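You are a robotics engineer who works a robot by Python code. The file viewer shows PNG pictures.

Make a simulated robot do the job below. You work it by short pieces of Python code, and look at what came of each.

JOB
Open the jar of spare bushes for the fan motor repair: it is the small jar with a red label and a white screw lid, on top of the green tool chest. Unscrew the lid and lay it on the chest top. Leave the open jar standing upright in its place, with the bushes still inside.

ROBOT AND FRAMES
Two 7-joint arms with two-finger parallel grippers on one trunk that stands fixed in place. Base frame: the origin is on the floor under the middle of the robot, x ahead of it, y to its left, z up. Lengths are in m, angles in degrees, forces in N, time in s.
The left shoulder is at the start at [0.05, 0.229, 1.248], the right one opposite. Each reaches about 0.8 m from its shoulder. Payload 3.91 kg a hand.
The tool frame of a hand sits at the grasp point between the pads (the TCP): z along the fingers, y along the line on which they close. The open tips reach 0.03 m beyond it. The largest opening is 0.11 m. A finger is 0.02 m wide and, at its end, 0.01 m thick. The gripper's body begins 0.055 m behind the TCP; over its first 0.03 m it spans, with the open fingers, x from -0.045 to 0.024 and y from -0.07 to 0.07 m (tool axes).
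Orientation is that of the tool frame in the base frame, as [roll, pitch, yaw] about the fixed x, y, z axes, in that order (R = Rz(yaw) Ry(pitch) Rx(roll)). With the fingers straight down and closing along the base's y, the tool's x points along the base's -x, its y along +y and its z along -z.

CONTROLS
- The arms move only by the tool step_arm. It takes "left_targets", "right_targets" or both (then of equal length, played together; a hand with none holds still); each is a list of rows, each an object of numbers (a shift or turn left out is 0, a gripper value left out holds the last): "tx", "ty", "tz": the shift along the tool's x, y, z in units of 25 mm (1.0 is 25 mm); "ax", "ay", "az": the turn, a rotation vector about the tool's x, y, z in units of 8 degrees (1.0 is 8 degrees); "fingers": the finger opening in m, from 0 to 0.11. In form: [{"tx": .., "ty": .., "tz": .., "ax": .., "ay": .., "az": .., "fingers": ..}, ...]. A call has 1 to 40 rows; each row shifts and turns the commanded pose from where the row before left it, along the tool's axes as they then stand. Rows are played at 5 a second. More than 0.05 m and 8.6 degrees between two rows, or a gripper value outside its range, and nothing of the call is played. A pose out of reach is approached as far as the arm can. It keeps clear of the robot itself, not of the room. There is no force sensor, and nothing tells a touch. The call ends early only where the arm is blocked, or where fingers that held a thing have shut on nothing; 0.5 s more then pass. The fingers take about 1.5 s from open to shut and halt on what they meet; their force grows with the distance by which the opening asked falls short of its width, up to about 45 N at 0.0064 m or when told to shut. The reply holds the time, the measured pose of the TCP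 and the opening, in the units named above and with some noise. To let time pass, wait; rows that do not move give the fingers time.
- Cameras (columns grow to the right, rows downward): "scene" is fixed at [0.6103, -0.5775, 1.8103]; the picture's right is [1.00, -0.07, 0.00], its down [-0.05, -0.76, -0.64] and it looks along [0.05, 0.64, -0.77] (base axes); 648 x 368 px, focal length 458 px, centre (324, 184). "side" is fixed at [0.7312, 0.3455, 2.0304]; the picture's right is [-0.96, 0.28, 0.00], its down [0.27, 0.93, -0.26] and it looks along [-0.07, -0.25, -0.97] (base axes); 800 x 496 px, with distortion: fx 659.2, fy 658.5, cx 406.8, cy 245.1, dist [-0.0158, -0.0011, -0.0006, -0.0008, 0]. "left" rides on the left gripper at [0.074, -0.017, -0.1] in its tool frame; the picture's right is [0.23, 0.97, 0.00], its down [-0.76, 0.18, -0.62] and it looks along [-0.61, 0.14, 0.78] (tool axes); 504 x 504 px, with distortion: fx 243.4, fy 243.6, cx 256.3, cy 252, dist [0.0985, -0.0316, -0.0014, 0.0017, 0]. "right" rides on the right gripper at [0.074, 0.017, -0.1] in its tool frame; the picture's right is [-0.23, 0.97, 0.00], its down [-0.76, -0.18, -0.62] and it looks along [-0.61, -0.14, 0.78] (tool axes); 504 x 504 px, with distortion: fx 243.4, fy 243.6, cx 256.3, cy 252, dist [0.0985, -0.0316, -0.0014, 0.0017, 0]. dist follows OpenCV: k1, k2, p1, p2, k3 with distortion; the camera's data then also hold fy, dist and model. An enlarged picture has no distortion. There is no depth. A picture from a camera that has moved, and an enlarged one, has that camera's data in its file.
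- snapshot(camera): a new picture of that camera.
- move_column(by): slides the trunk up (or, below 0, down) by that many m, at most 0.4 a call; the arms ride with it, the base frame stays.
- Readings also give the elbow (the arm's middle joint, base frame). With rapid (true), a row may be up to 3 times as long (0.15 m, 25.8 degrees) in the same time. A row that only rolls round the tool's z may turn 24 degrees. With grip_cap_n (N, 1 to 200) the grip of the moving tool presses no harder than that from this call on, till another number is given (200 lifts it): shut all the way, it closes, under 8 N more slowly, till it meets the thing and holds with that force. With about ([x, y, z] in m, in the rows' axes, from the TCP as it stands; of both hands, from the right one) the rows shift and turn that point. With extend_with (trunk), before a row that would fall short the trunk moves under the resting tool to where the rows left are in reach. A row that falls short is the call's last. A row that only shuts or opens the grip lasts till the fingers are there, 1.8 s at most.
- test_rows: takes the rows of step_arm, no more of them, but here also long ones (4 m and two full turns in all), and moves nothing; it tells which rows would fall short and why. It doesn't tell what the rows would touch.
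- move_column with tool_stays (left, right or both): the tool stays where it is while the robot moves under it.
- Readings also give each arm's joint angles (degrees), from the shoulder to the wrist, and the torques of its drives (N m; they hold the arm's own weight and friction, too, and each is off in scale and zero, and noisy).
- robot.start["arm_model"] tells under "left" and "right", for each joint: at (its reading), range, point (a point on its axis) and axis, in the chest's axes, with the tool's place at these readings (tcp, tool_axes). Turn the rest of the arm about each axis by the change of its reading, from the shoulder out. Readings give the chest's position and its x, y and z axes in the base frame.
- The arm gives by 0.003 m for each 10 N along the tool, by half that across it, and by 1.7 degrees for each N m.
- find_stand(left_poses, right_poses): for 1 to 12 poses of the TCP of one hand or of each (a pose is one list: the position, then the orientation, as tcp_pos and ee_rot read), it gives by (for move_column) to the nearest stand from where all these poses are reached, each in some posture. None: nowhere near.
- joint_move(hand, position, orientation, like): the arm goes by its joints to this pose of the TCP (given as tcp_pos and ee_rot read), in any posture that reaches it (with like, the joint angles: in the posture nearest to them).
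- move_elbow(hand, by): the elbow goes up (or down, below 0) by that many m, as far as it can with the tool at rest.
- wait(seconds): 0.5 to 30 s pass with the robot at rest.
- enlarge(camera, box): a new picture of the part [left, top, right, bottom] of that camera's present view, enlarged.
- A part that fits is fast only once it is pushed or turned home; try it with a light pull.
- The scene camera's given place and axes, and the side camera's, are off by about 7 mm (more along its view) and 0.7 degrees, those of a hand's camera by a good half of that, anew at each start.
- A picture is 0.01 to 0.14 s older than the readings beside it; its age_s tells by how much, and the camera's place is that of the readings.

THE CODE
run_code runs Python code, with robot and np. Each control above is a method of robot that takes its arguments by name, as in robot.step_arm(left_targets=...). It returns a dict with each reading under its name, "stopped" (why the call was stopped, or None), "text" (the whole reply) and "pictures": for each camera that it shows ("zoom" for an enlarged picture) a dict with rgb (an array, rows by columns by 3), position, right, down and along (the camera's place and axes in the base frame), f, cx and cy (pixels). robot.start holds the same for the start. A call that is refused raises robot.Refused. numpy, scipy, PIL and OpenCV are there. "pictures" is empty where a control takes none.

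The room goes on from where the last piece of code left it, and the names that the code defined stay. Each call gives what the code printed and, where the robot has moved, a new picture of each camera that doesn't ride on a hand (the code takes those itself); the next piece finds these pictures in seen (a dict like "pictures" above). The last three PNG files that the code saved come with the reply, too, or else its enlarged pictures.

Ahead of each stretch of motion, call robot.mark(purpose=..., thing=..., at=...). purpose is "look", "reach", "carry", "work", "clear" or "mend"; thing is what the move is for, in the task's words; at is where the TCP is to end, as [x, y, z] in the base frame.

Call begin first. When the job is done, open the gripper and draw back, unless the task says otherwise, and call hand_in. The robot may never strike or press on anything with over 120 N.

Request:
begin()

```text
The code runs in /workdir/runs/start0.
time: 0.0
left_tcp_pos: [0.3668, 0.3103, 1.2112]
left_ee_rot: [180.0, 0.0, -179.9]
left_width: 0.11
left_joint angles: [-17.2, 123.8, 30.9, 115.1, 123.3, -85.0, 37.9]
left_joint torques: [7.74, 6.01, 4.57, -2.49, 0.04, 0.02, 0.1]
left_elbow: [0.1212, 0.4821, 1.4149]
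right_tcp_pos: [0.3522, -0.0019, 1.3075]
right_ee_rot: [180.0, 0.1, -179.9]
right_width: 0.11
right_joint angles: [110.5, 11.0, -66.4, 91.8, -66.8, 115.2, -89.6]
right_joint torques: [11.38, 1.03, 4.96, -2.08, 0.07, 0.04, 0.1]
right_elbow: [0.3347, -0.2736, 1.3639]
trunk travel left (down, up): [-0.468, 0.035]
chest position: [0.0007, 0.0009, 1.2483]
chest axes: [[1.0, 0.0, 0.0], [0.0, 1.0, 0.0], [0.0, 0.0, 1.0]]
at 0 s; pictures: scene, side
```

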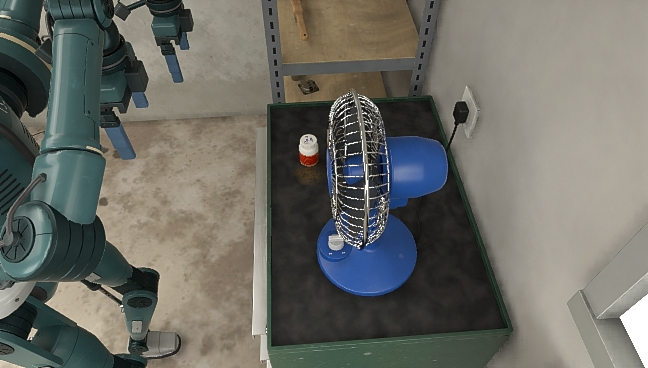

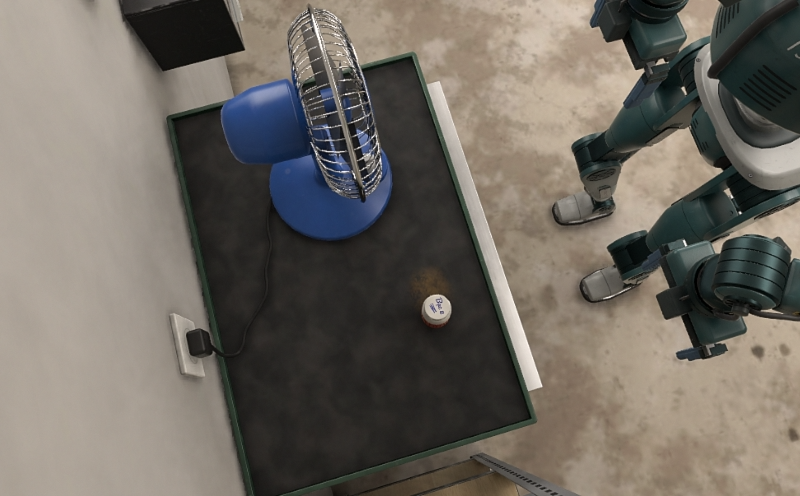

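```python
import numpy as np, json
from PIL import Image
print(robot.start.keys())
print(robot.start['text'])
print(json.dumps(robot.start['arm_model'],default=lambda o:np.array(o).tolist()))
for k,p in robot.start['pictures'].items():
    print(k,{a:(b if a!='rgb' else b.shape) for a,b in p.items()})
z1=robot.enlarge(camera='scene',box=[270,120,350,180]); 
z2=robot.enlarge(camera='side',box=[386,270,486,350])
for z,n in((z1,'a'),(z2,'b')):
    p=z['pictures']['zoom']; print({a:(b if a!='rgb' else b.shape) for a,b in p.items()}); Image.fromarray(p['rgb']).save(n+'.png')
```

```text
dict_keys(['stopped', 'text', 'time', 'left_tcp_pos', 'left_ee_rot', 'left_width', 'left_joint angles', 'left_joint torques', 'left_elbow', 'right_tcp_pos', 'right_ee_rot', 'right_width', 'right_joint angles', 'right_joint torques', 'right_elbow', 'trunk travel left (down, up)', 'chest position', 'chest axes', 'pictures', 'arm_model'])
time: 0.0
left_tcp_pos: [0.3668, 0.3103, 1.2112]
left_ee_rot: [180.0, 0.0, -179.9]
left_width: 0.11
left_joint angles: [-17.2, 123.8, 30.9, 115.1, 123.3, -85.0, 37.9]
left_joint torques: [7.74, 6.01, 4.57, -2.49, 0.04, 0.02, 0.1]
left_elbow: [0.1212, 0.4821, 1.4149]
right_tcp_pos: [0.3522, -0.0019, 1.3075]
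right_ee_rot: [180.0, 0.1, -179.9]
right_width: 0.11
right_joint angles: [110.5, 11.0, -66.4, 91.8, -66.8, 115.2, -89.6]
right_joint torques: [11.38, 1.03, 4.96, -2.08, 0.07, 0.04, 0.1]
right_elbow: [0.3347, -0.2736, 1.3639]
trunk travel left (down, up): [-0.468, 0.035]
chest position: [0.0007, 0.0009, 1.2483]
chest axes: [[1.0, 0.0, 0.0], [0.0, 1.0, 0.0], [0.0, 0.0, 1.0]]
{"left": {"at": [-17.2, 123.84, 30.87, 115.13, 123.27, -84.96, 37.92], "range": [[-66.0, 170.0], [-23.0, 147.0], [-147.0, 147.0], [2.0, 144.0], [-164.0, 164.0], [-115.0, 115.0], [-172.0, 172.0]], "point": [[0.05, 0.1646, 0.0], [0.05, 0.229, 0.0], [0.0653, 0.3062, 0.0495], [0.12, 0.4808, 0.168], [0.2065, 0.4347, 0.1705], [0.3669, 0.31, 0.1527], [0.367, 0.31, 0.0977]], "axis": [[0.0, -1.0, 0.0], [0.9553, 0.0, -0.2957], [-0.1647, -0.8306, -0.532], [0.2792, 0.478, -0.8328], [-0.7865, 0.6114, 0.0872], [-0.6137, -0.7895, -0.0002], [-0.0007, 0.0003, 1.0]], "slides": [false, false, false, false, false, false, false], "tcp": [0.3671, 0.3099, -0.0373], "tool_axes": [[-1.0, -0.0011, -0.0007], [-0.0011, 1.0, -0.0003], [0.0007, -0.0003, -1.0]]}, "right": {"at": [110.47, 10.97, -66.36, 91.81, -66.78, 115.16, -89.64], "range": [[-66.0, 170.0], [-23.0, 147.0], [-147.0, 147.0], [2.0, 144.0], [-164.0, 164.0], [-115.0, 115.0], [-172.0, 172.0]], "point": [[0.05, -0.1646, 0.0], [0.05, -0.229, 0.0], [0.1355, -0.2467, 0.0319], [0.3356, -0.27, 0.1152], [0.3534, -0.1864, 0.1632], [0.3522, -0.0018, 0.25], [0.3522, -0.0017, 0.195]], "axis": [[0.0, -1.0, 0.0], [0.3497, 0.0, -0.9368], [0.9197, -0.1903, 0.3434], [-0.3919, -0.3936, 0.8316], [-0.0059, 0.9049, 0.4255], [-1.0, -0.0065, -0.0001], [0.0001, 0.0004, -1.0]], "slides": [false, false, false, false, false, false, false], "tcp": [0.3522, -0.0017, 0.06], "tool_axes": [[-1.0, -0.0002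, -0.0001], [-0.0002, 1.0, 0.0004], [0.0001, 0.0004, -1.0]]}}
scene {'position': array([ 0.6103, -0.5775,  1.8103]), 'right': array([ 0.9975, -0.0709,  0.    ]), 'down': array([-0.0543, -0.764 , -0.6429]), 'along': array([ 0.0456,  0.6413, -0.7659]), 'f': 458.1, 'cx': 324.0, 'cy': 184.0, 'age_s': 0.054, 'rgb': (368, 648, 3)}
right {'position': array([0.2793, 0.0135, 1.4076]), 'right': array([ 2.265e-01,  9.740e-01, -5.000e-04]), 'down': array([ 0.7616, -0.1768,  0.6235]), 'along': array([ 0.6073, -0.1416, -0.7817]), 'f': 243.4, 'cx': 256.3, 'cy': 252.0, 'fy': 243.6, 'dist': array([ 0.0985, -0.0316, -0.0014,  0.0017,  0.    ]), 'model': 'radial', 'age_s': 0.038, 'rgb': (504, 504, 3)}
left {'position': array([0.2928, 0.2924, 1.3117]), 'right': array([-2.264e-01,  9.740e-01, -9.000e-04]), 'down': array([0.7608, 0.1775, 0.6243]), 'along': array([ 0.6082,  0.1407, -0.7813]), 'f': 243.4, 'cx': 256.3, 'cy': 252.0, 'fy': 243.6, 'dist': array([ 0.0985, -0.0316, -0.0014,  0.0017,  0.    ]), 'model': 'radial', 'age_s': 0.043, 'rgb': (504, 504, 3)}
side {'position': array([0.7312, 0.3455, 2.0304]), 'right': array([-0.9591,  0.2829,  0.    ]), 'down': array([ 0.2734,  0.9268, -0.2576]), 'along': array([-0.0729, -0.2471, -0.9662]), 'f': 659.2, 'cx': 406.8, 'cy': 245.1, 'fy': 658.5, 'dist': array([-0.0158, -0.0011, -0.0006, -0.0008,  0.    ]), 'model': 'radial', 'age_s': 0.044, 'rgb': (496, 800, 3)}
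{'position': array([ 0.6103, -0.5775,  1.8103]), 'right': array([ 0.9975, -0.0709,  0.    ]), 'down': array([-0.0543, -0.764 , -0.6429]), 'along': array([ 0.0456,  0.6413, -0.7659]), 'f': 2809.6, 'cx': 409.9, 'cy': 392.5, 'age_s': 0.054, 'rgb': (368, 648, 3)}
{'position': array([0.7312, 0.3455, 2.0304]), 'right': array([-0.9591,  0.2829,  0.    ]), 'down': array([ 0.2734,  0.9268, -0.2576]), 'along': array([-0.0729, -0.2471, -0.9662]), 'f': 4100.7, 'cx': 217.8, 'cy': -155.2, 'age_s': 0.044, 'rgb': (499, 800, 3)}
at 0 s; pictures: a.png, b.png
```

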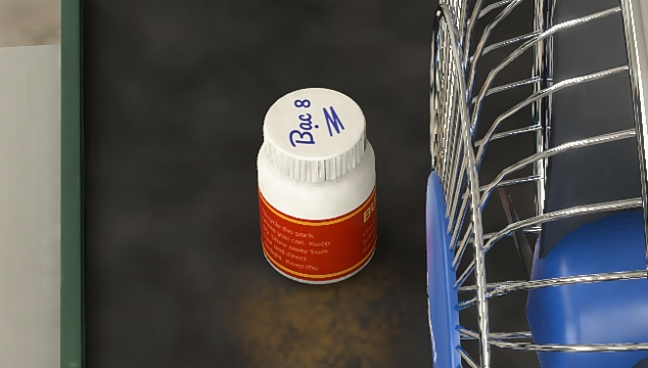

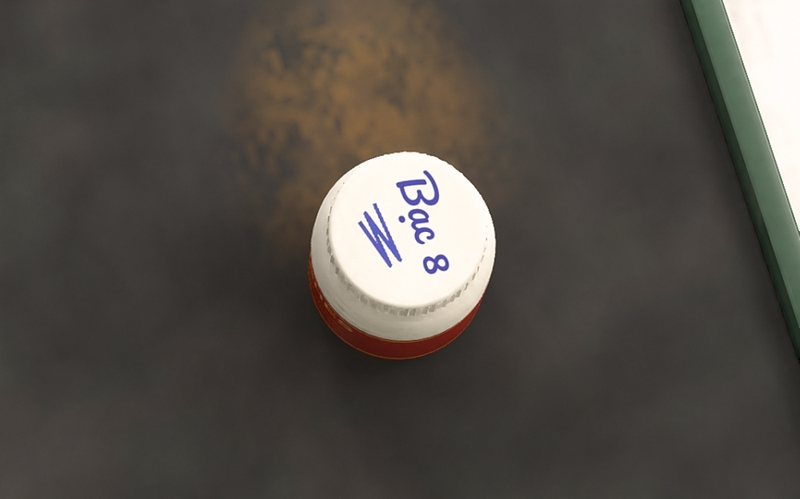

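```python
import cv2
def ray(p,u,v):
    if 'dist' in p:
        K=np.array([[p['f'],0,p['cx']],[0,p.get('fy',p['f']),p['cy']],[0,0,1]])
        x,y=cv2.undistortPoints(np.array([[[u,v]]],float),K,np.array(p['dist'],float))[0,0]
    else: x,y=(u-p['cx'])/p['f'],(v-p['cy'])/p['f']
    d=np.array(p['along'])+x*np.array(p['right'])+y*np.array(p['down'])
    return np.array(p['position'],float),d/np.linalg.norm(d)
def tri(rs):
    A=np.zeros((3,3));b=np.zeros(3)
    for o,d in rs:
        M=np.eye(3)-np.outer(d,d);A+=M;b+=M@o
    X=np.linalg.solve(A,b)
    return X,[float(np.linalg.norm(np.cross(X-o,d))) for o,d in rs]
def onz(p,u,v,z):
    o,d=ray(p,u,v);return o+d*(z-o[2])/d[2]
def proj(p,X):
    X=np.atleast_2d(X)-np.array(p['position'])
    c=np.stack([X@np.array(p['right']),X@np.array(p['down']),X@np.array(p['along'])],1)
    K=np.array([[p['f'],0,p['cx']],[0,p.get('fy',p['f']),p['cy']],[0,0,1]])
    return cv2.projectPoints(c,np.zeros(3),np.zeros(3),K,np.array(p.get('dist',np.zeros(5)),float))[0][:,0]
np.set_printoptions(precision=4,suppress=True)
P0=robot.start['pictures']
a=z1['pictures']['zoom'];b=z2['pictures']['zoom']
print('lid top',tri([ray(a,314.5,123),ray(b,410,230)]))
print('dot',tri([ray(a,316,126),ray(b,402,220)]))
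S,D=P0['scene'],P0['side']
print('corner near-left',tri([ray(S,268,105),ray(D,536,422)]))
print('corner near-right',tri([ray(S,269,349),ray(D,415,53)]))
print('corner far-right',tri([ray(S,512,330),ray(D,167,117)]))
Image.fromarray(np.hstack([P0['left']['rgb'],P0['right']['rgb']])).save('h.png')
Image.fromarray(S['rgb']).resize((1620,920),Image.LANCZOS).save('s.png')
Image.fromarray(D['rgb']).resize((1600,992),Image.LANCZOS).save('d.png')
```

```text
lid top (array([0.6341, 0.2   , 1.0456]), [0.0054600735148143155, 0.005460073514814248])
dot (array([0.6349, 0.1973, 1.0466]), [0.005839442466422466, 0.005839442466422074])
corner near-left (array([0.5338, 0.4048, 0.9853]), [0.007824395036604334, 0.007824395036604287])
corner near-right (array([ 0.5338, -0.2638,  0.9744]), [0.0020871932523612922, 0.0020871932523610784])
corner far-right (array([ 0.9859, -0.2624,  0.9803]), [0.0012909218518106994, 0.0012909218518105858])
at 0 s; pictures: h.png, s.png, d.png
```

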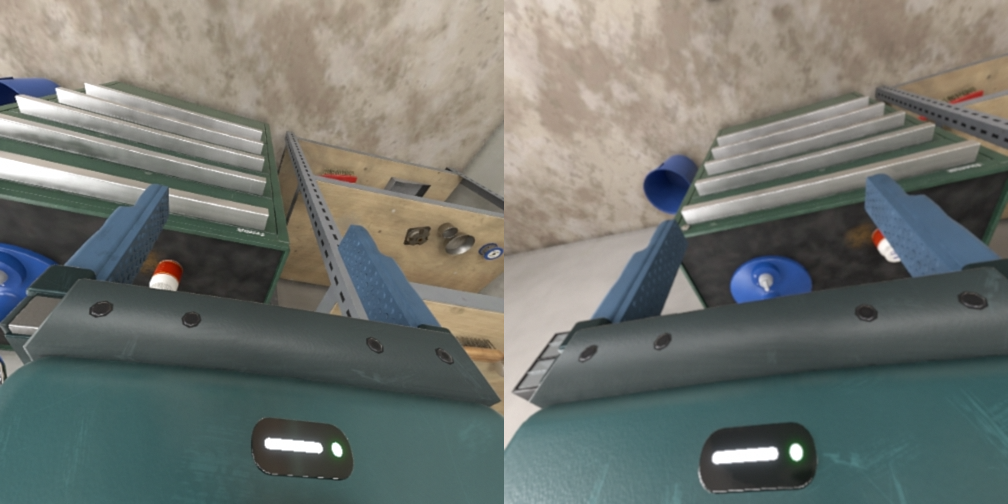

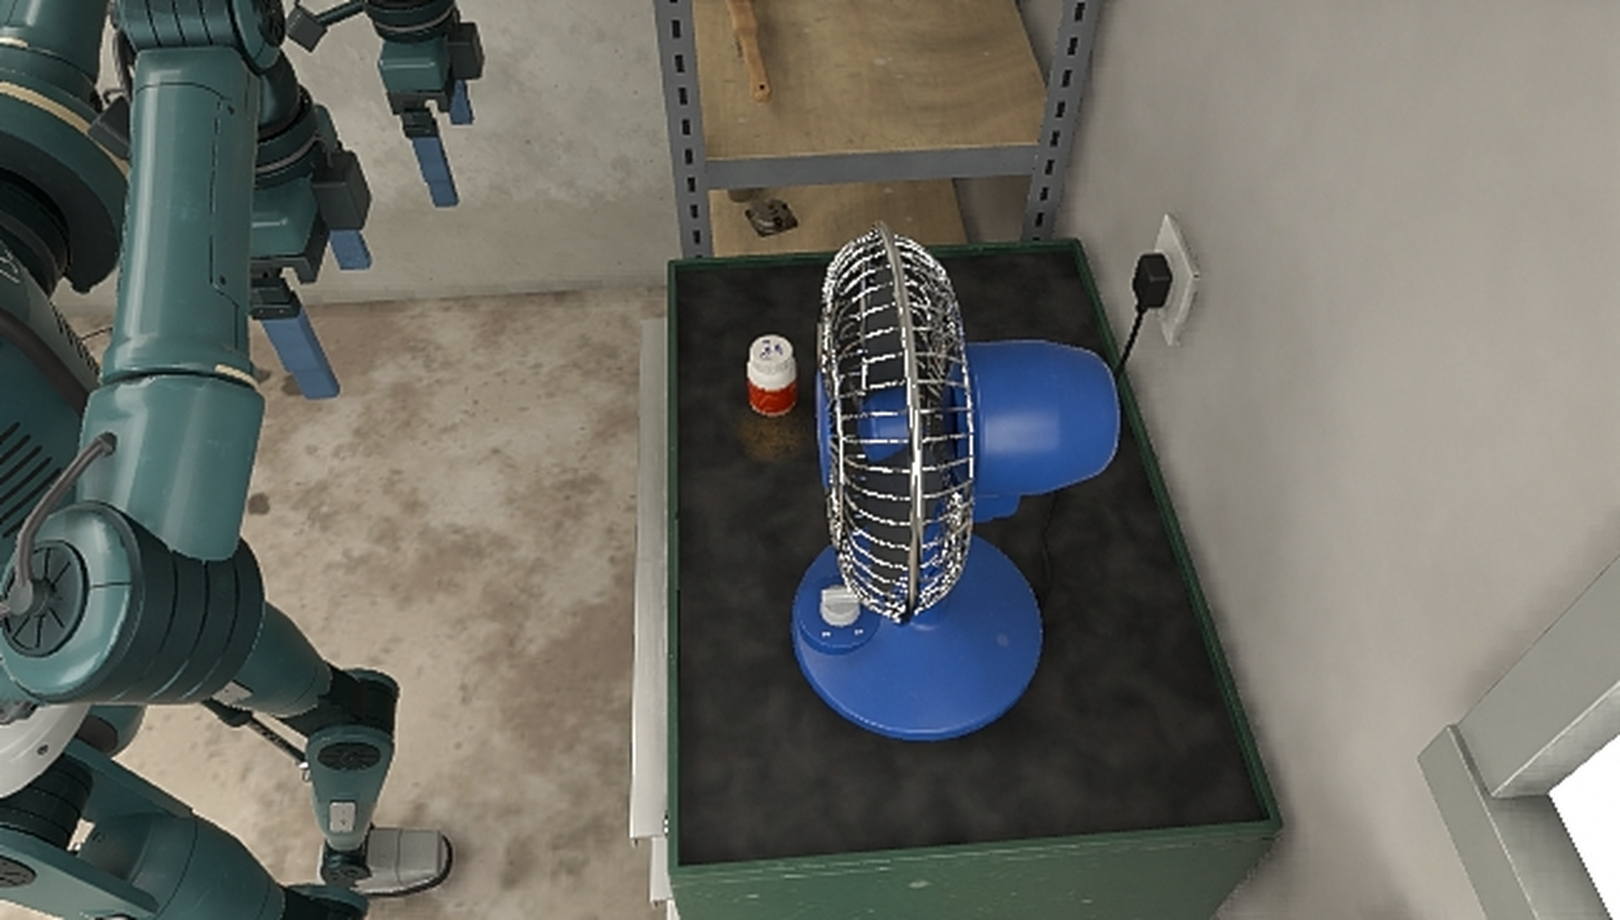

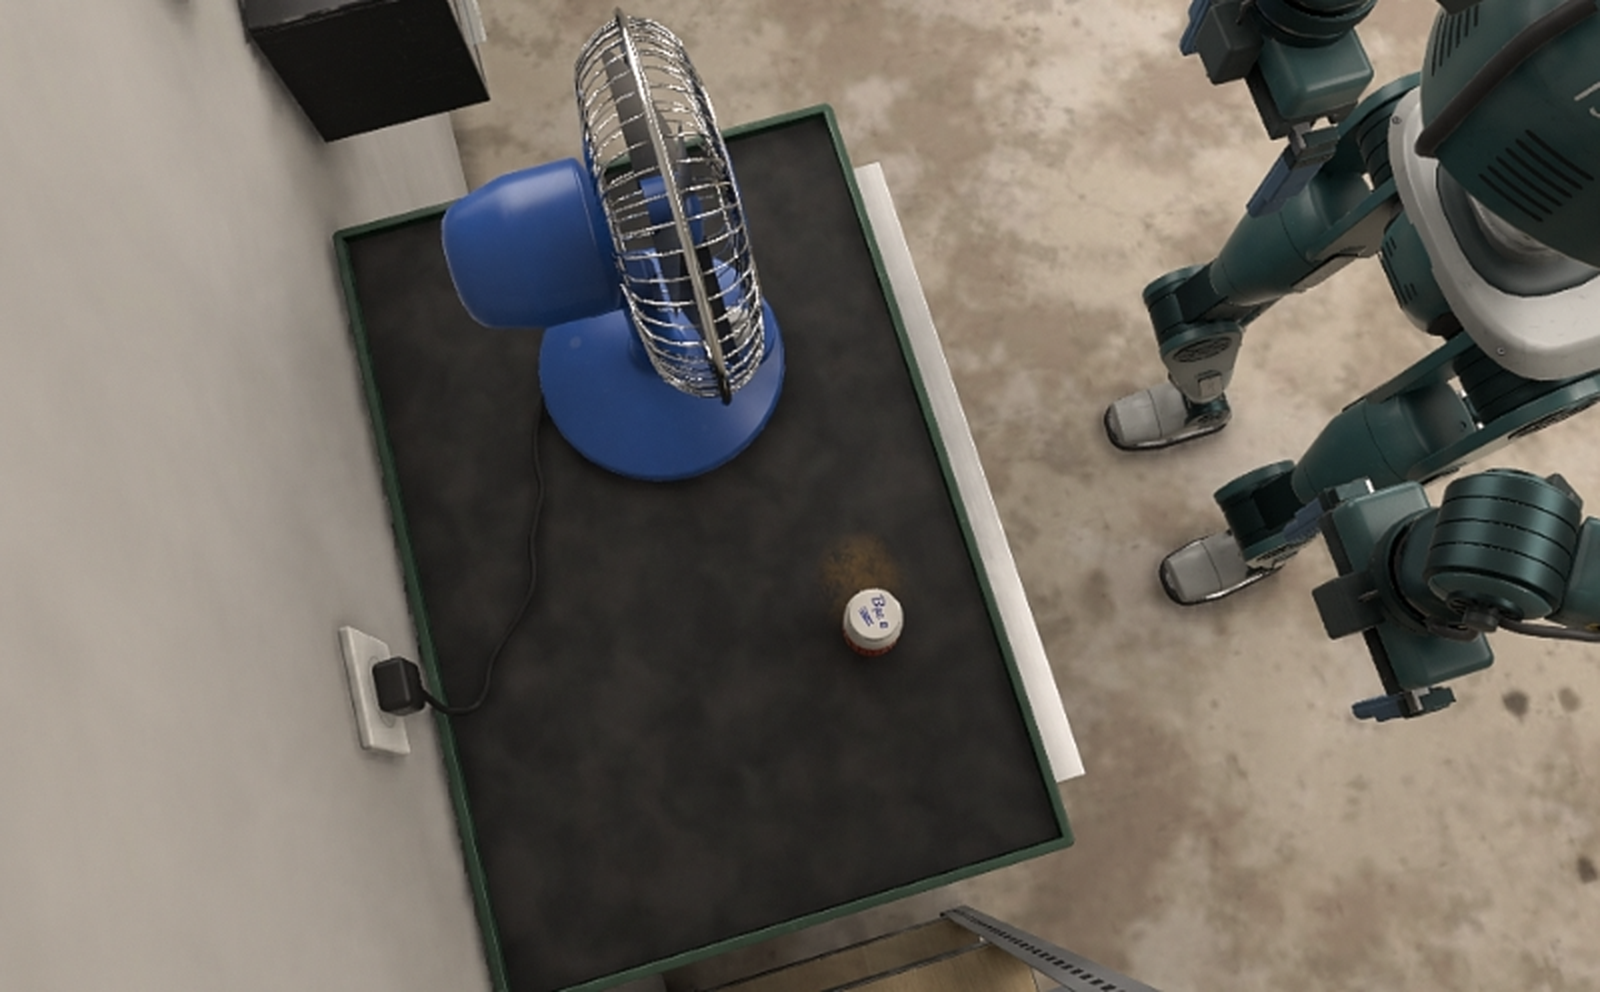

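```python
def zoom(cam,box,name=None):
    p=robot.enlarge(camera=cam,box=box)['pictures']['zoom']
    if name: Image.fromarray(p['rgb']).save(name+'.png')
    return p
g1=zoom('scene',[90,0,230,90]); g2=zoom('scene',[60,30,200,165]); g3=zoom('side',[640,225,800,370])
Image.fromarray(np.vstack([g1['rgb'],g2['rgb']])).resize((1296,1472),Image.LANCZOS).save('a.png')
Image.fromarray(g3['rgb']).resize((1600,998),Image.LANCZOS).save('b.png')
hl=zoom('left',[125,235,209,319]);hr=zoom('right',[340,205,424,289])
Image.fromarray(np.hstack([hl['rgb'],hr['rgb']])).save('c.png')
print(g3['rgb'].shape,g1['rgb'].shape,g2['rgb'].shape)
```

```text
(499, 800, 3) (368, 648, 3) (368, 648, 3)
at 0 s; pictures: a.png, b.png, c.png
```

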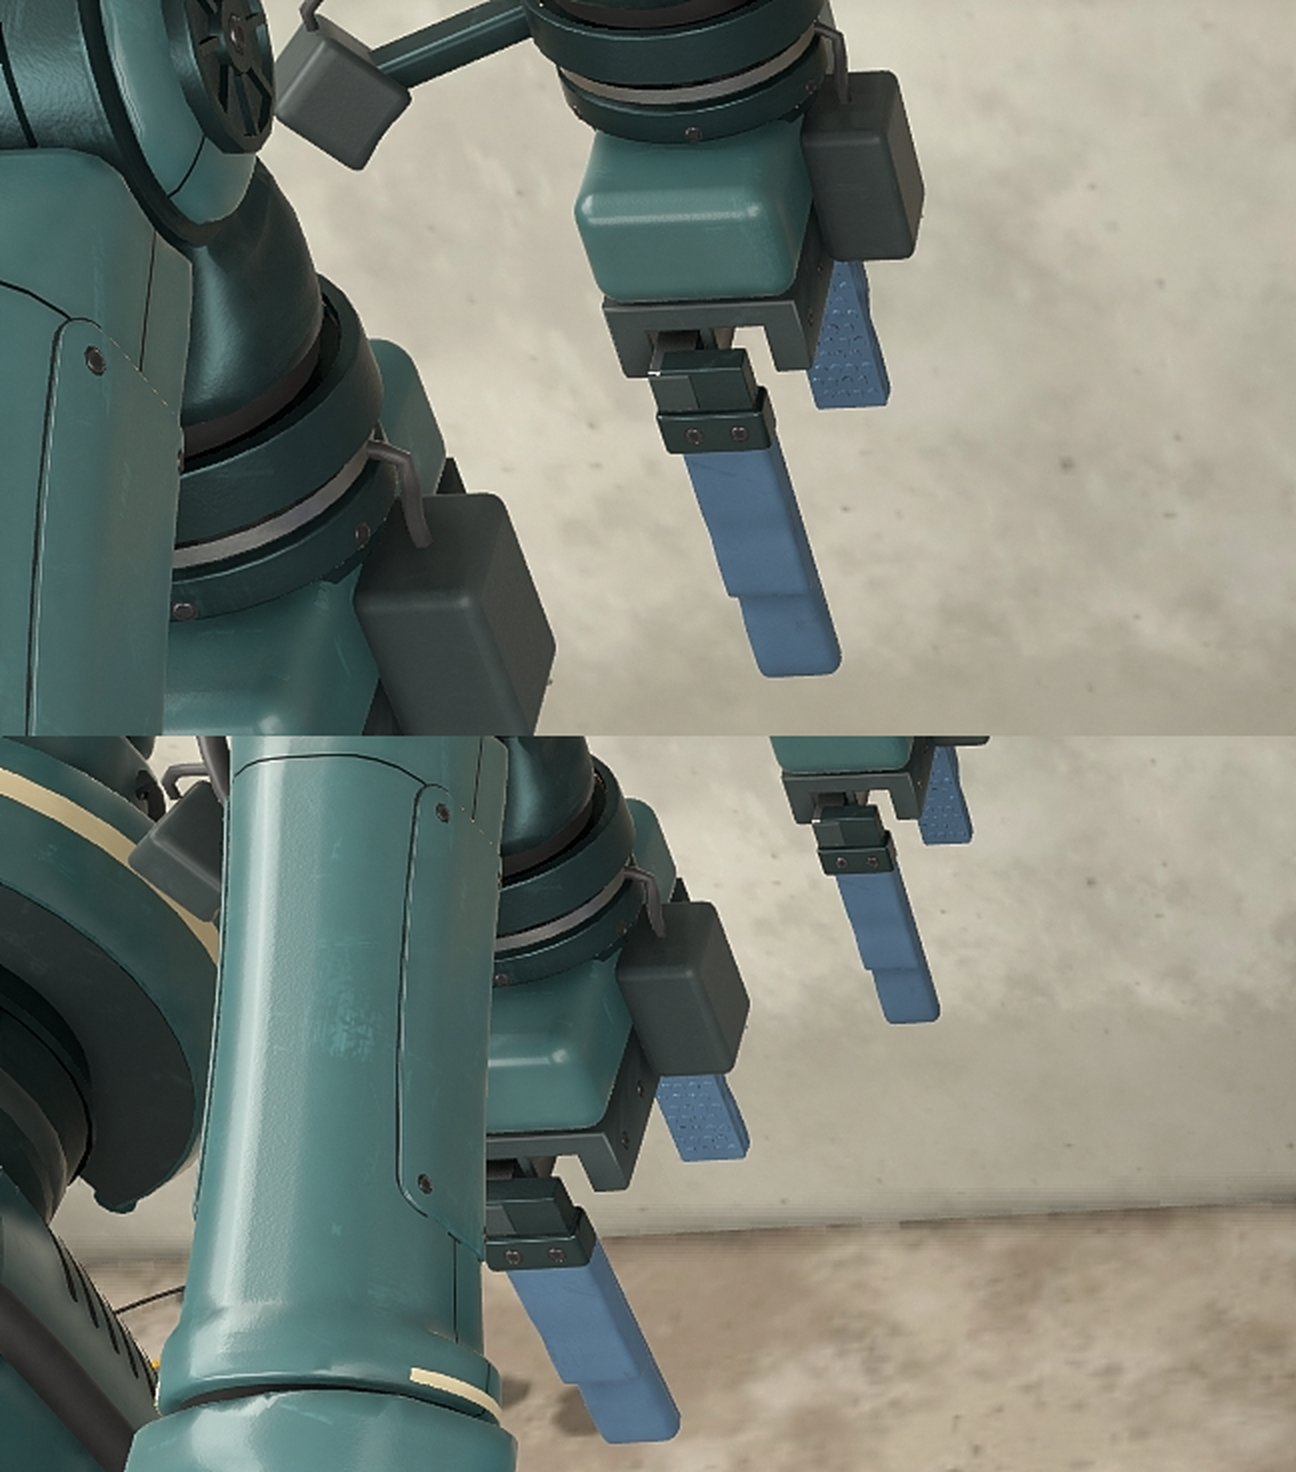

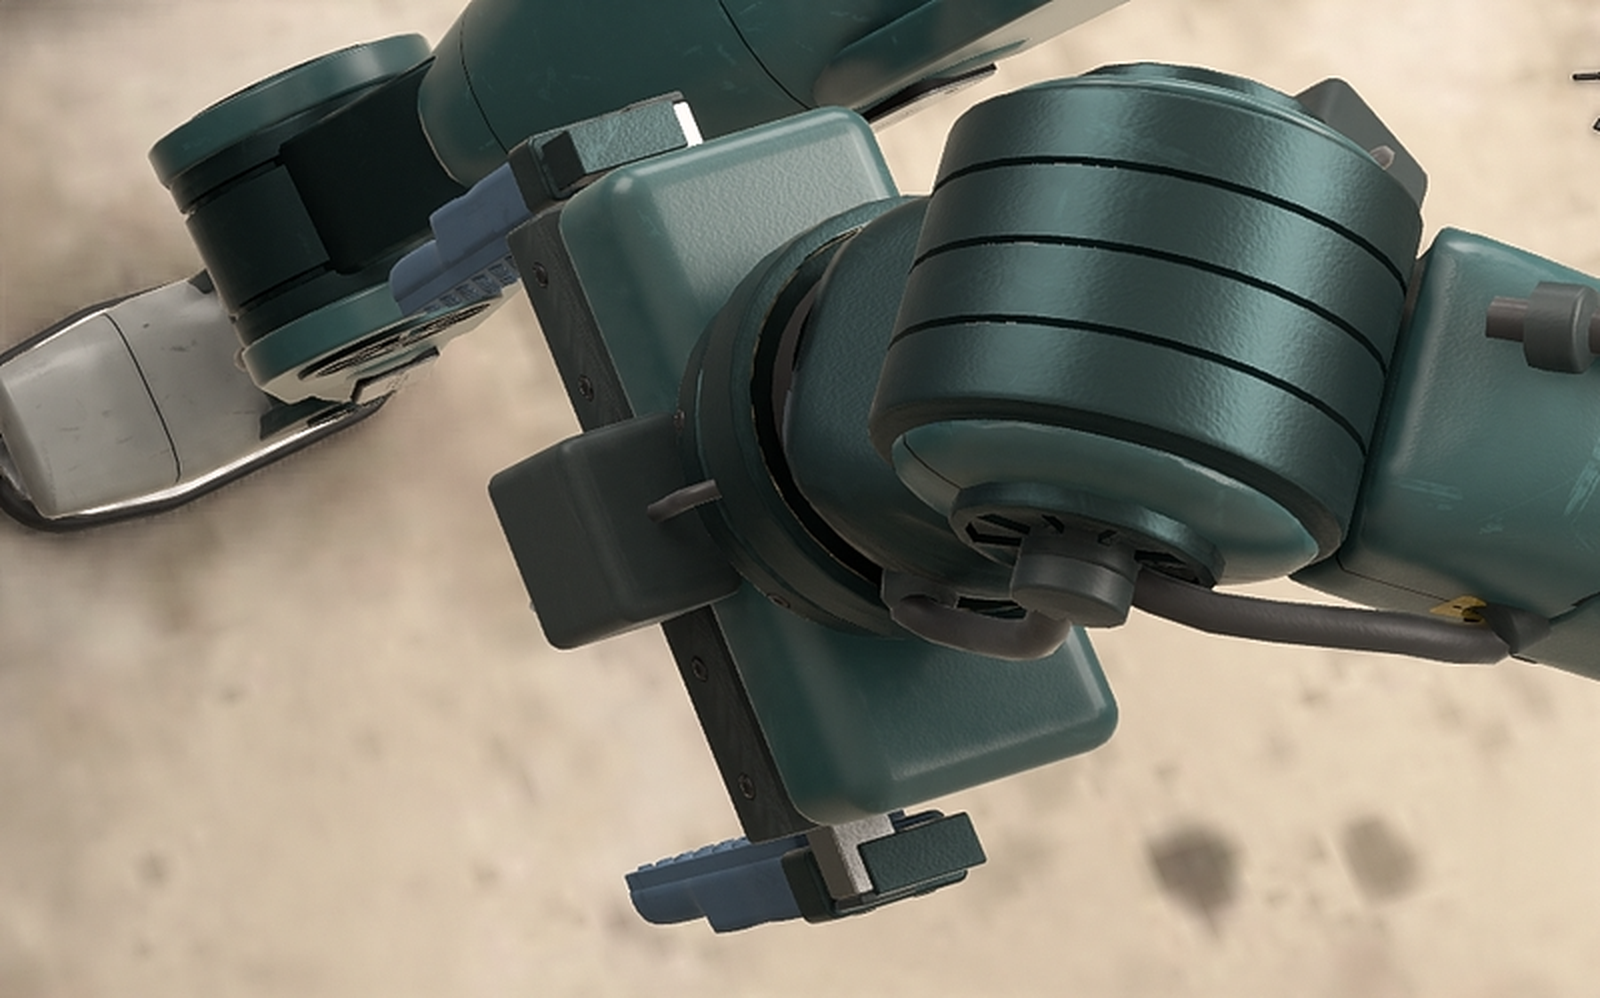

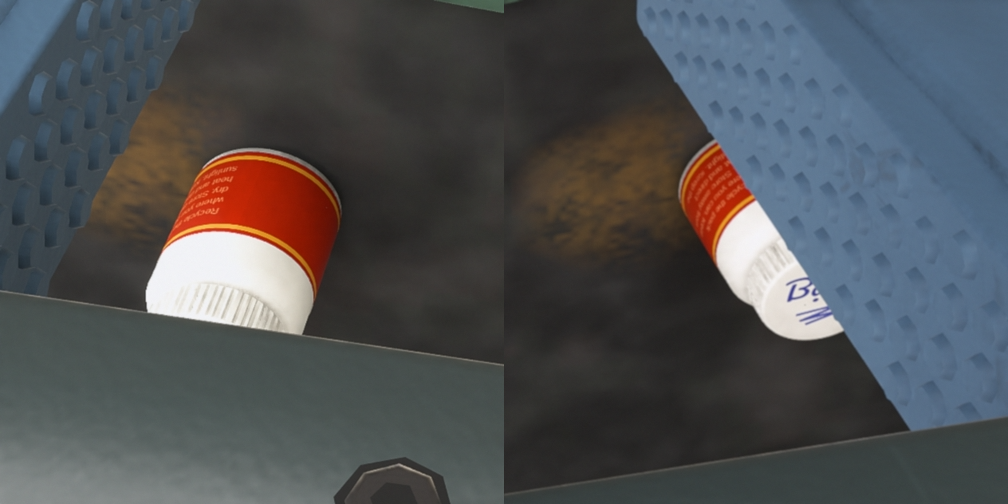

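```python
def zc(cam,u,v):
    H,W=P0[cam]['rgb'].shape[:2]; w,h=W/12,H/12
    u=min(max(u,w),W-w);v=min(max(v,h),H-h)
    return zoom(cam,[int(u-w),int(v-h),int(u+w),int(v+h)])
from PIL import ImageDraw
def crop(p,X,r=60,s=3,uv=None):
    u,v=(proj(p,X)[0] if uv is None else uv); u0,v0=int(round(u))-r,int(round(v))-r
    im=Image.fromarray(p['rgb']).crop((u0,v0,u0+2*r,v0+2*r)).resize((2*r*s,2*r*s),Image.LANCZOS)
    return im,(u0,v0)
pts={'NL':[0.5338,0.4048,0.9853],'NR':[0.5338,-0.2638,0.9744],'FR':[0.9859,-0.2624,0.9803],'lid':[0.634,0.2,1.046]}
Z={}
sheet=Image.new('RGB',(360*4,360*4))
for i,(n,X) in enumerate(pts.items()):
    for j,cam in enumerate(['scene','side','left','right']):
        u,v=proj(P0[cam],X)[0]; H,W=P0[cam]['rgb'].shape[:2]
        if not(0<u<W and 0<v<H): continue
        p=zc(cam,u,v); im,o=crop(p,X); Z[n,cam]=(p,o,(j*360,i*360)); sheet.paste(im,(j*360,i*360))
sheet.save('a.png')
```

```text
at 0 s; pictures: a.png
```

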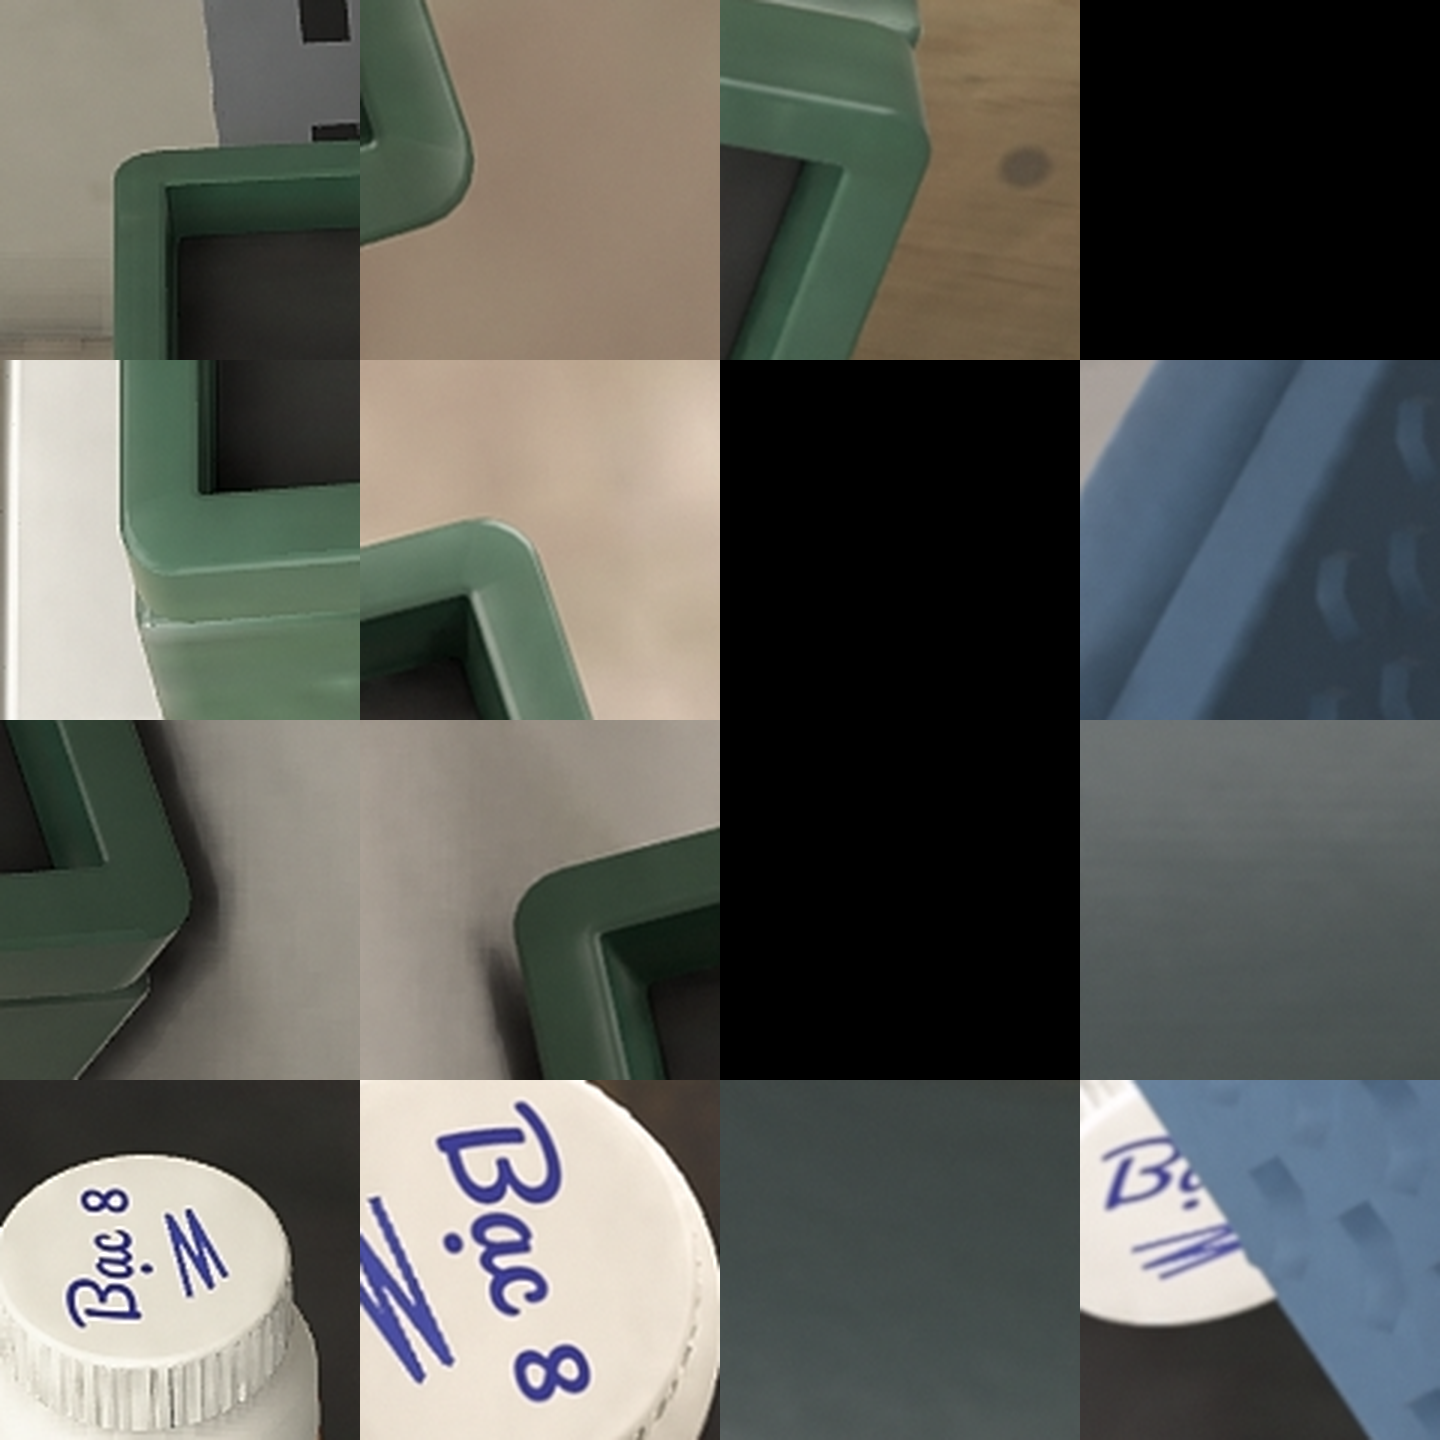

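```python
from scipy.spatial.transform import Rotation as Rot
from scipy.optimize import least_squares
def sh(n,cam,x,y):
    p,o,s=Z[n,cam]; return (cam,p,o[0]+(x-s[0]+.5)/3-.5,o[1]+(y-s[1]+.5)/3-.5)
obs={'NL':[sh('NL','scene',165,186),sh('NL','side',373,144),sh('NL','left',845,167)],
'NR':[sh('NR','scene',198,494),sh('NR','side',470,595)],
'FR':[sh('FR','scene',106,865),sh('FR','side',598,935)],
'dot':[sh('lid','scene',147,1269),sh('lid','side',454,1243),sh('lid','right',1190,1205)],
'NLm':[sh('NL','scene',179,238)],'NRm':[sh('NR','side',463,659)],'FRm':[sh('FR','side',648,989)]}
known=[('scene',g1,853/2,406.5/2,[0.3668,0.3653,1.1812]),('scene',g2,357.5,212,[0.3522,0.0531,1.2775]),
('side',g3,313,438.5,[0.3768,0.3653,1.1812]),('side',g3,201.5,157.5,[0.3768,0.2553,1.1812])]
cams=['scene','side','left','right']
def corr(p,c):
    R=Rot.from_rotvec(c[3:]).as_matrix(); q=dict(p); B=np.stack([p['right'],p['down'],p['along']],1)
    q['position']=np.array(p['position'])+B@c[:3]; B2=B@R
    q['right'],q['down'],q['along']=B2.T; return q
def unpack(x):
    C={c:x[6*i:6*i+6] for i,c in enumerate(cams)}
    x0,y0,z0,th,L,W,h=x[24:31]; ex=np.array([np.cos(th),np.sin(th),0]);ey=np.array([-np.sin(th),np.cos(th),0])
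    NR=np.array([x0,y0,z0]); X={'NR':NR,'NL':NR+L*ey,'FR':NR+W*ex,'dot':x[31:34]}
    for k in['NR','NL','FR']:X[k+'m']=X[k]-[0,0,h]
    return C,X
def res(x):
    C,X=unpack(x); r=[]
    for n,os in obs.items():
        for cam,p,u,v in os: r+=list((proj(corr(p,C[cam]),X[n])[0]-[u,v])/1.0)
    for cam,p,u,v,Y in known: r+=list((proj(corr(p,C[cam]),np.array(Y))[0]-[u,v])/4)
    for c in cams:
        s=1 if c in('scene','side') else .55
        r+=list(C[c][:3]/(np.array([.005,.005,.008])*s))+list(C[c][3:]/(np.radians(.5)*s))
    return np.array(r)
x0=np.r_[np.zeros(24),.54,-.26,.98,0,.66,.44,.01,.635,.197,1.046]
so=least_squares(res,x0,x_scale=.01);C,X=unpack(so.x)
print(so.cost,so.fun.round(1));print(X,so.x[24:31]);print({c:(v[:3],np.degrees(v[3:])) for c,v in C.items()})
print(np.sqrt(np.diag(np.linalg.inv(so.jac.T@so.jac)))[24:])
ac,bc=corr(a,C['scene']),corr(b,C['side'])
print(tri([ray(ac,314.5,123),ray(bc,410,230)]))
```

```text
10.496099795901616 [ 1.  -1.1  0.2  0.1 -0.  -0.   0.2 -0.5 -1.1  0.2  0.1  0.4  1.3  0.
  0.  -0.   0.   0.  -0.   0.  -1.3  1.4  1.  -0.1 -1.3 -0.2 -0.4 -0.2
  0.2  0.2 -0.5 -0.8  0.1  0.8  0.8 -0.2  1.3 -1.3  0.6  0.9  0.3  0.2
 -0.5 -0.2 -0.2  0.1 -0.4 -0.4  0.1  0.3 -0.3 -0.  -0.4  0.2  0.3 -0.2
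 -0.4  0.1]
{'NR': array([ 0.5424, -0.262 ,  0.9682]), 'NL': array([0.5445, 0.4022, 0.9682]), 'FR': array([ 0.986 , -0.2634,  0.9682]), 'dot': array([0.6401, 0.1968, 1.0304]), 'NRm': array([ 0.5424, -0.262 ,  0.9562]), 'NLm': array([0.5445, 0.4022, 0.9562]), 'FRm': array([ 0.986 , -0.2634,  0.9562])} [ 0.5424 -0.262   0.9682 -0.0032  0.6642  0.4436  0.012 ]
{'scene': (array([ 0.0042, -0.0011,  0.0108]), array([-0.6456,  0.3107,  0.4523])), 'side': (array([ 0.0015,  0.0008, -0.0043]), array([-0.0889, -0.0987,  0.0564])), 'left': (array([-0.0012, -0.001 ,  0.0003]), array([ 0.0738, -0.0928, -0.0092])), 'right': (array([-0.0011,  0.0006,  0.0015]), array([-0.0511, -0.1196,  0.0291]))}
[0.0024 0.003  0.0024 0.0038 0.0032 0.0022 0.0005 0.0016 0.0014 0.0021]
(array([0.6393, 0.1998, 1.0293]), [0.00026543331110305833, 0.00026543331110289754])
at 0 s; pictures: none, as the robot has not moved
```

```python
def circ(c,r,n=72,ax=None):
    t=np.linspace(0,2*np.pi,n); e1,e2=(np.eye(3)[0],np.eye(3)[1]) if ax is None else ax
    return np.array(c)+r*(np.outer(np.cos(t),e1)+np.outer(np.sin(t),e2))
def overlay(p,curves,s=3,box=None):
    im=Image.fromarray(p['rgb']); im=im.resize((im.width*s,im.height*s),Image.LANCZOS); d=ImageDraw.Draw(im)
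    for c in curves:
        uv=(proj(p,c)+.5)*s-.5; d.line([tuple(x) for x in uv],fill=(0,255,0),width=1)
    return im.crop([v*s for v in box]) if box else im
J=np.array([0.6393,0.1998])
cs=[circ([*J,1.0293],.02),circ([*J,1.0165],.02),circ([*J,1.005],.0234),circ([*J,.958],.0234)]
im=Image.new('RGB',(1800,900))
im.paste(overlay(ac,cs,4,[240,70,390,295]),(0,0));im.paste(overlay(bc,cs,3,[300,110,500,410]),(600,0));im.paste(overlay(corr(hl,C['left']),cs,3,[140,100,350,400]),(1200,0));im.save('a.png')
Sc,Dc=corr(S,C['scene']),corr(D,C['side'])
# fan rim ring fit
sp=np.array([[880,222],[900,290],[911,380],[916,480],[912,600]])/2.5
dp=np.array([[620,12],[645,110],[680,240],[715,345],[728,400]])/2
def ring(x):
    e1=np.array([-np.sin(x[4]),np.cos(x[4]),0]);e2=np.array([np.sin(x[5]),0,np.cos(x[5])]);return circ(x[:3],x[3],720,(e1,e2))
def rf(x):
    c=ring(x);r=[]
    us=proj(Sc,c);ud=proj(Dc,c)
    r+=[np.linalg.norm(us-q,axis=1).min() for q in sp]+[np.linalg.norm(ud-q,axis=1).min() for q in dp]
    r+=[us[:,1].min()-221/2.5,us[:,1].max()-622/2.5,ud[:,1].min()-9/2,ud[:,1].max()-404/2]
    return r
fr=least_squares(rf,[.7,-.08,1.25,.15,0,0],x_scale=.01);print(fr.x,fr.cost)
fb=onz(Dc,662/2,365/2,.965);print('base',fb,onz(Dc,668/2,481/2,.965))
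print('shelf post',tri([ray(Sc,668/2.5,0),ray(Dc,1140/2,990/2)]),onz(Dc,955/2,908/2,0),onz(Dc,955/2,908/2,0.1))
overlay(Sc,[ring(fr.x)],2).save('b.png');overlay(Dc,[ring(fr.x),circ(fb,.1)],2).save('c.png')
```

```text
[ 0.7053 -0.0697  1.2247  0.1329 -0.0034  0.0078] 1.1834582318462763
base [ 0.7454 -0.0687  0.965 ] [0.767 0.033 0.965]
shelf post (array([0.5684, 0.483 , 1.2279]), [0.006662045289850301, 0.0066620452898501865]) [0.562  0.5013 0.    ] [0.5703 0.4938 0.1   ]
at 0 s; pictures: a.png, b.png, c.png
```

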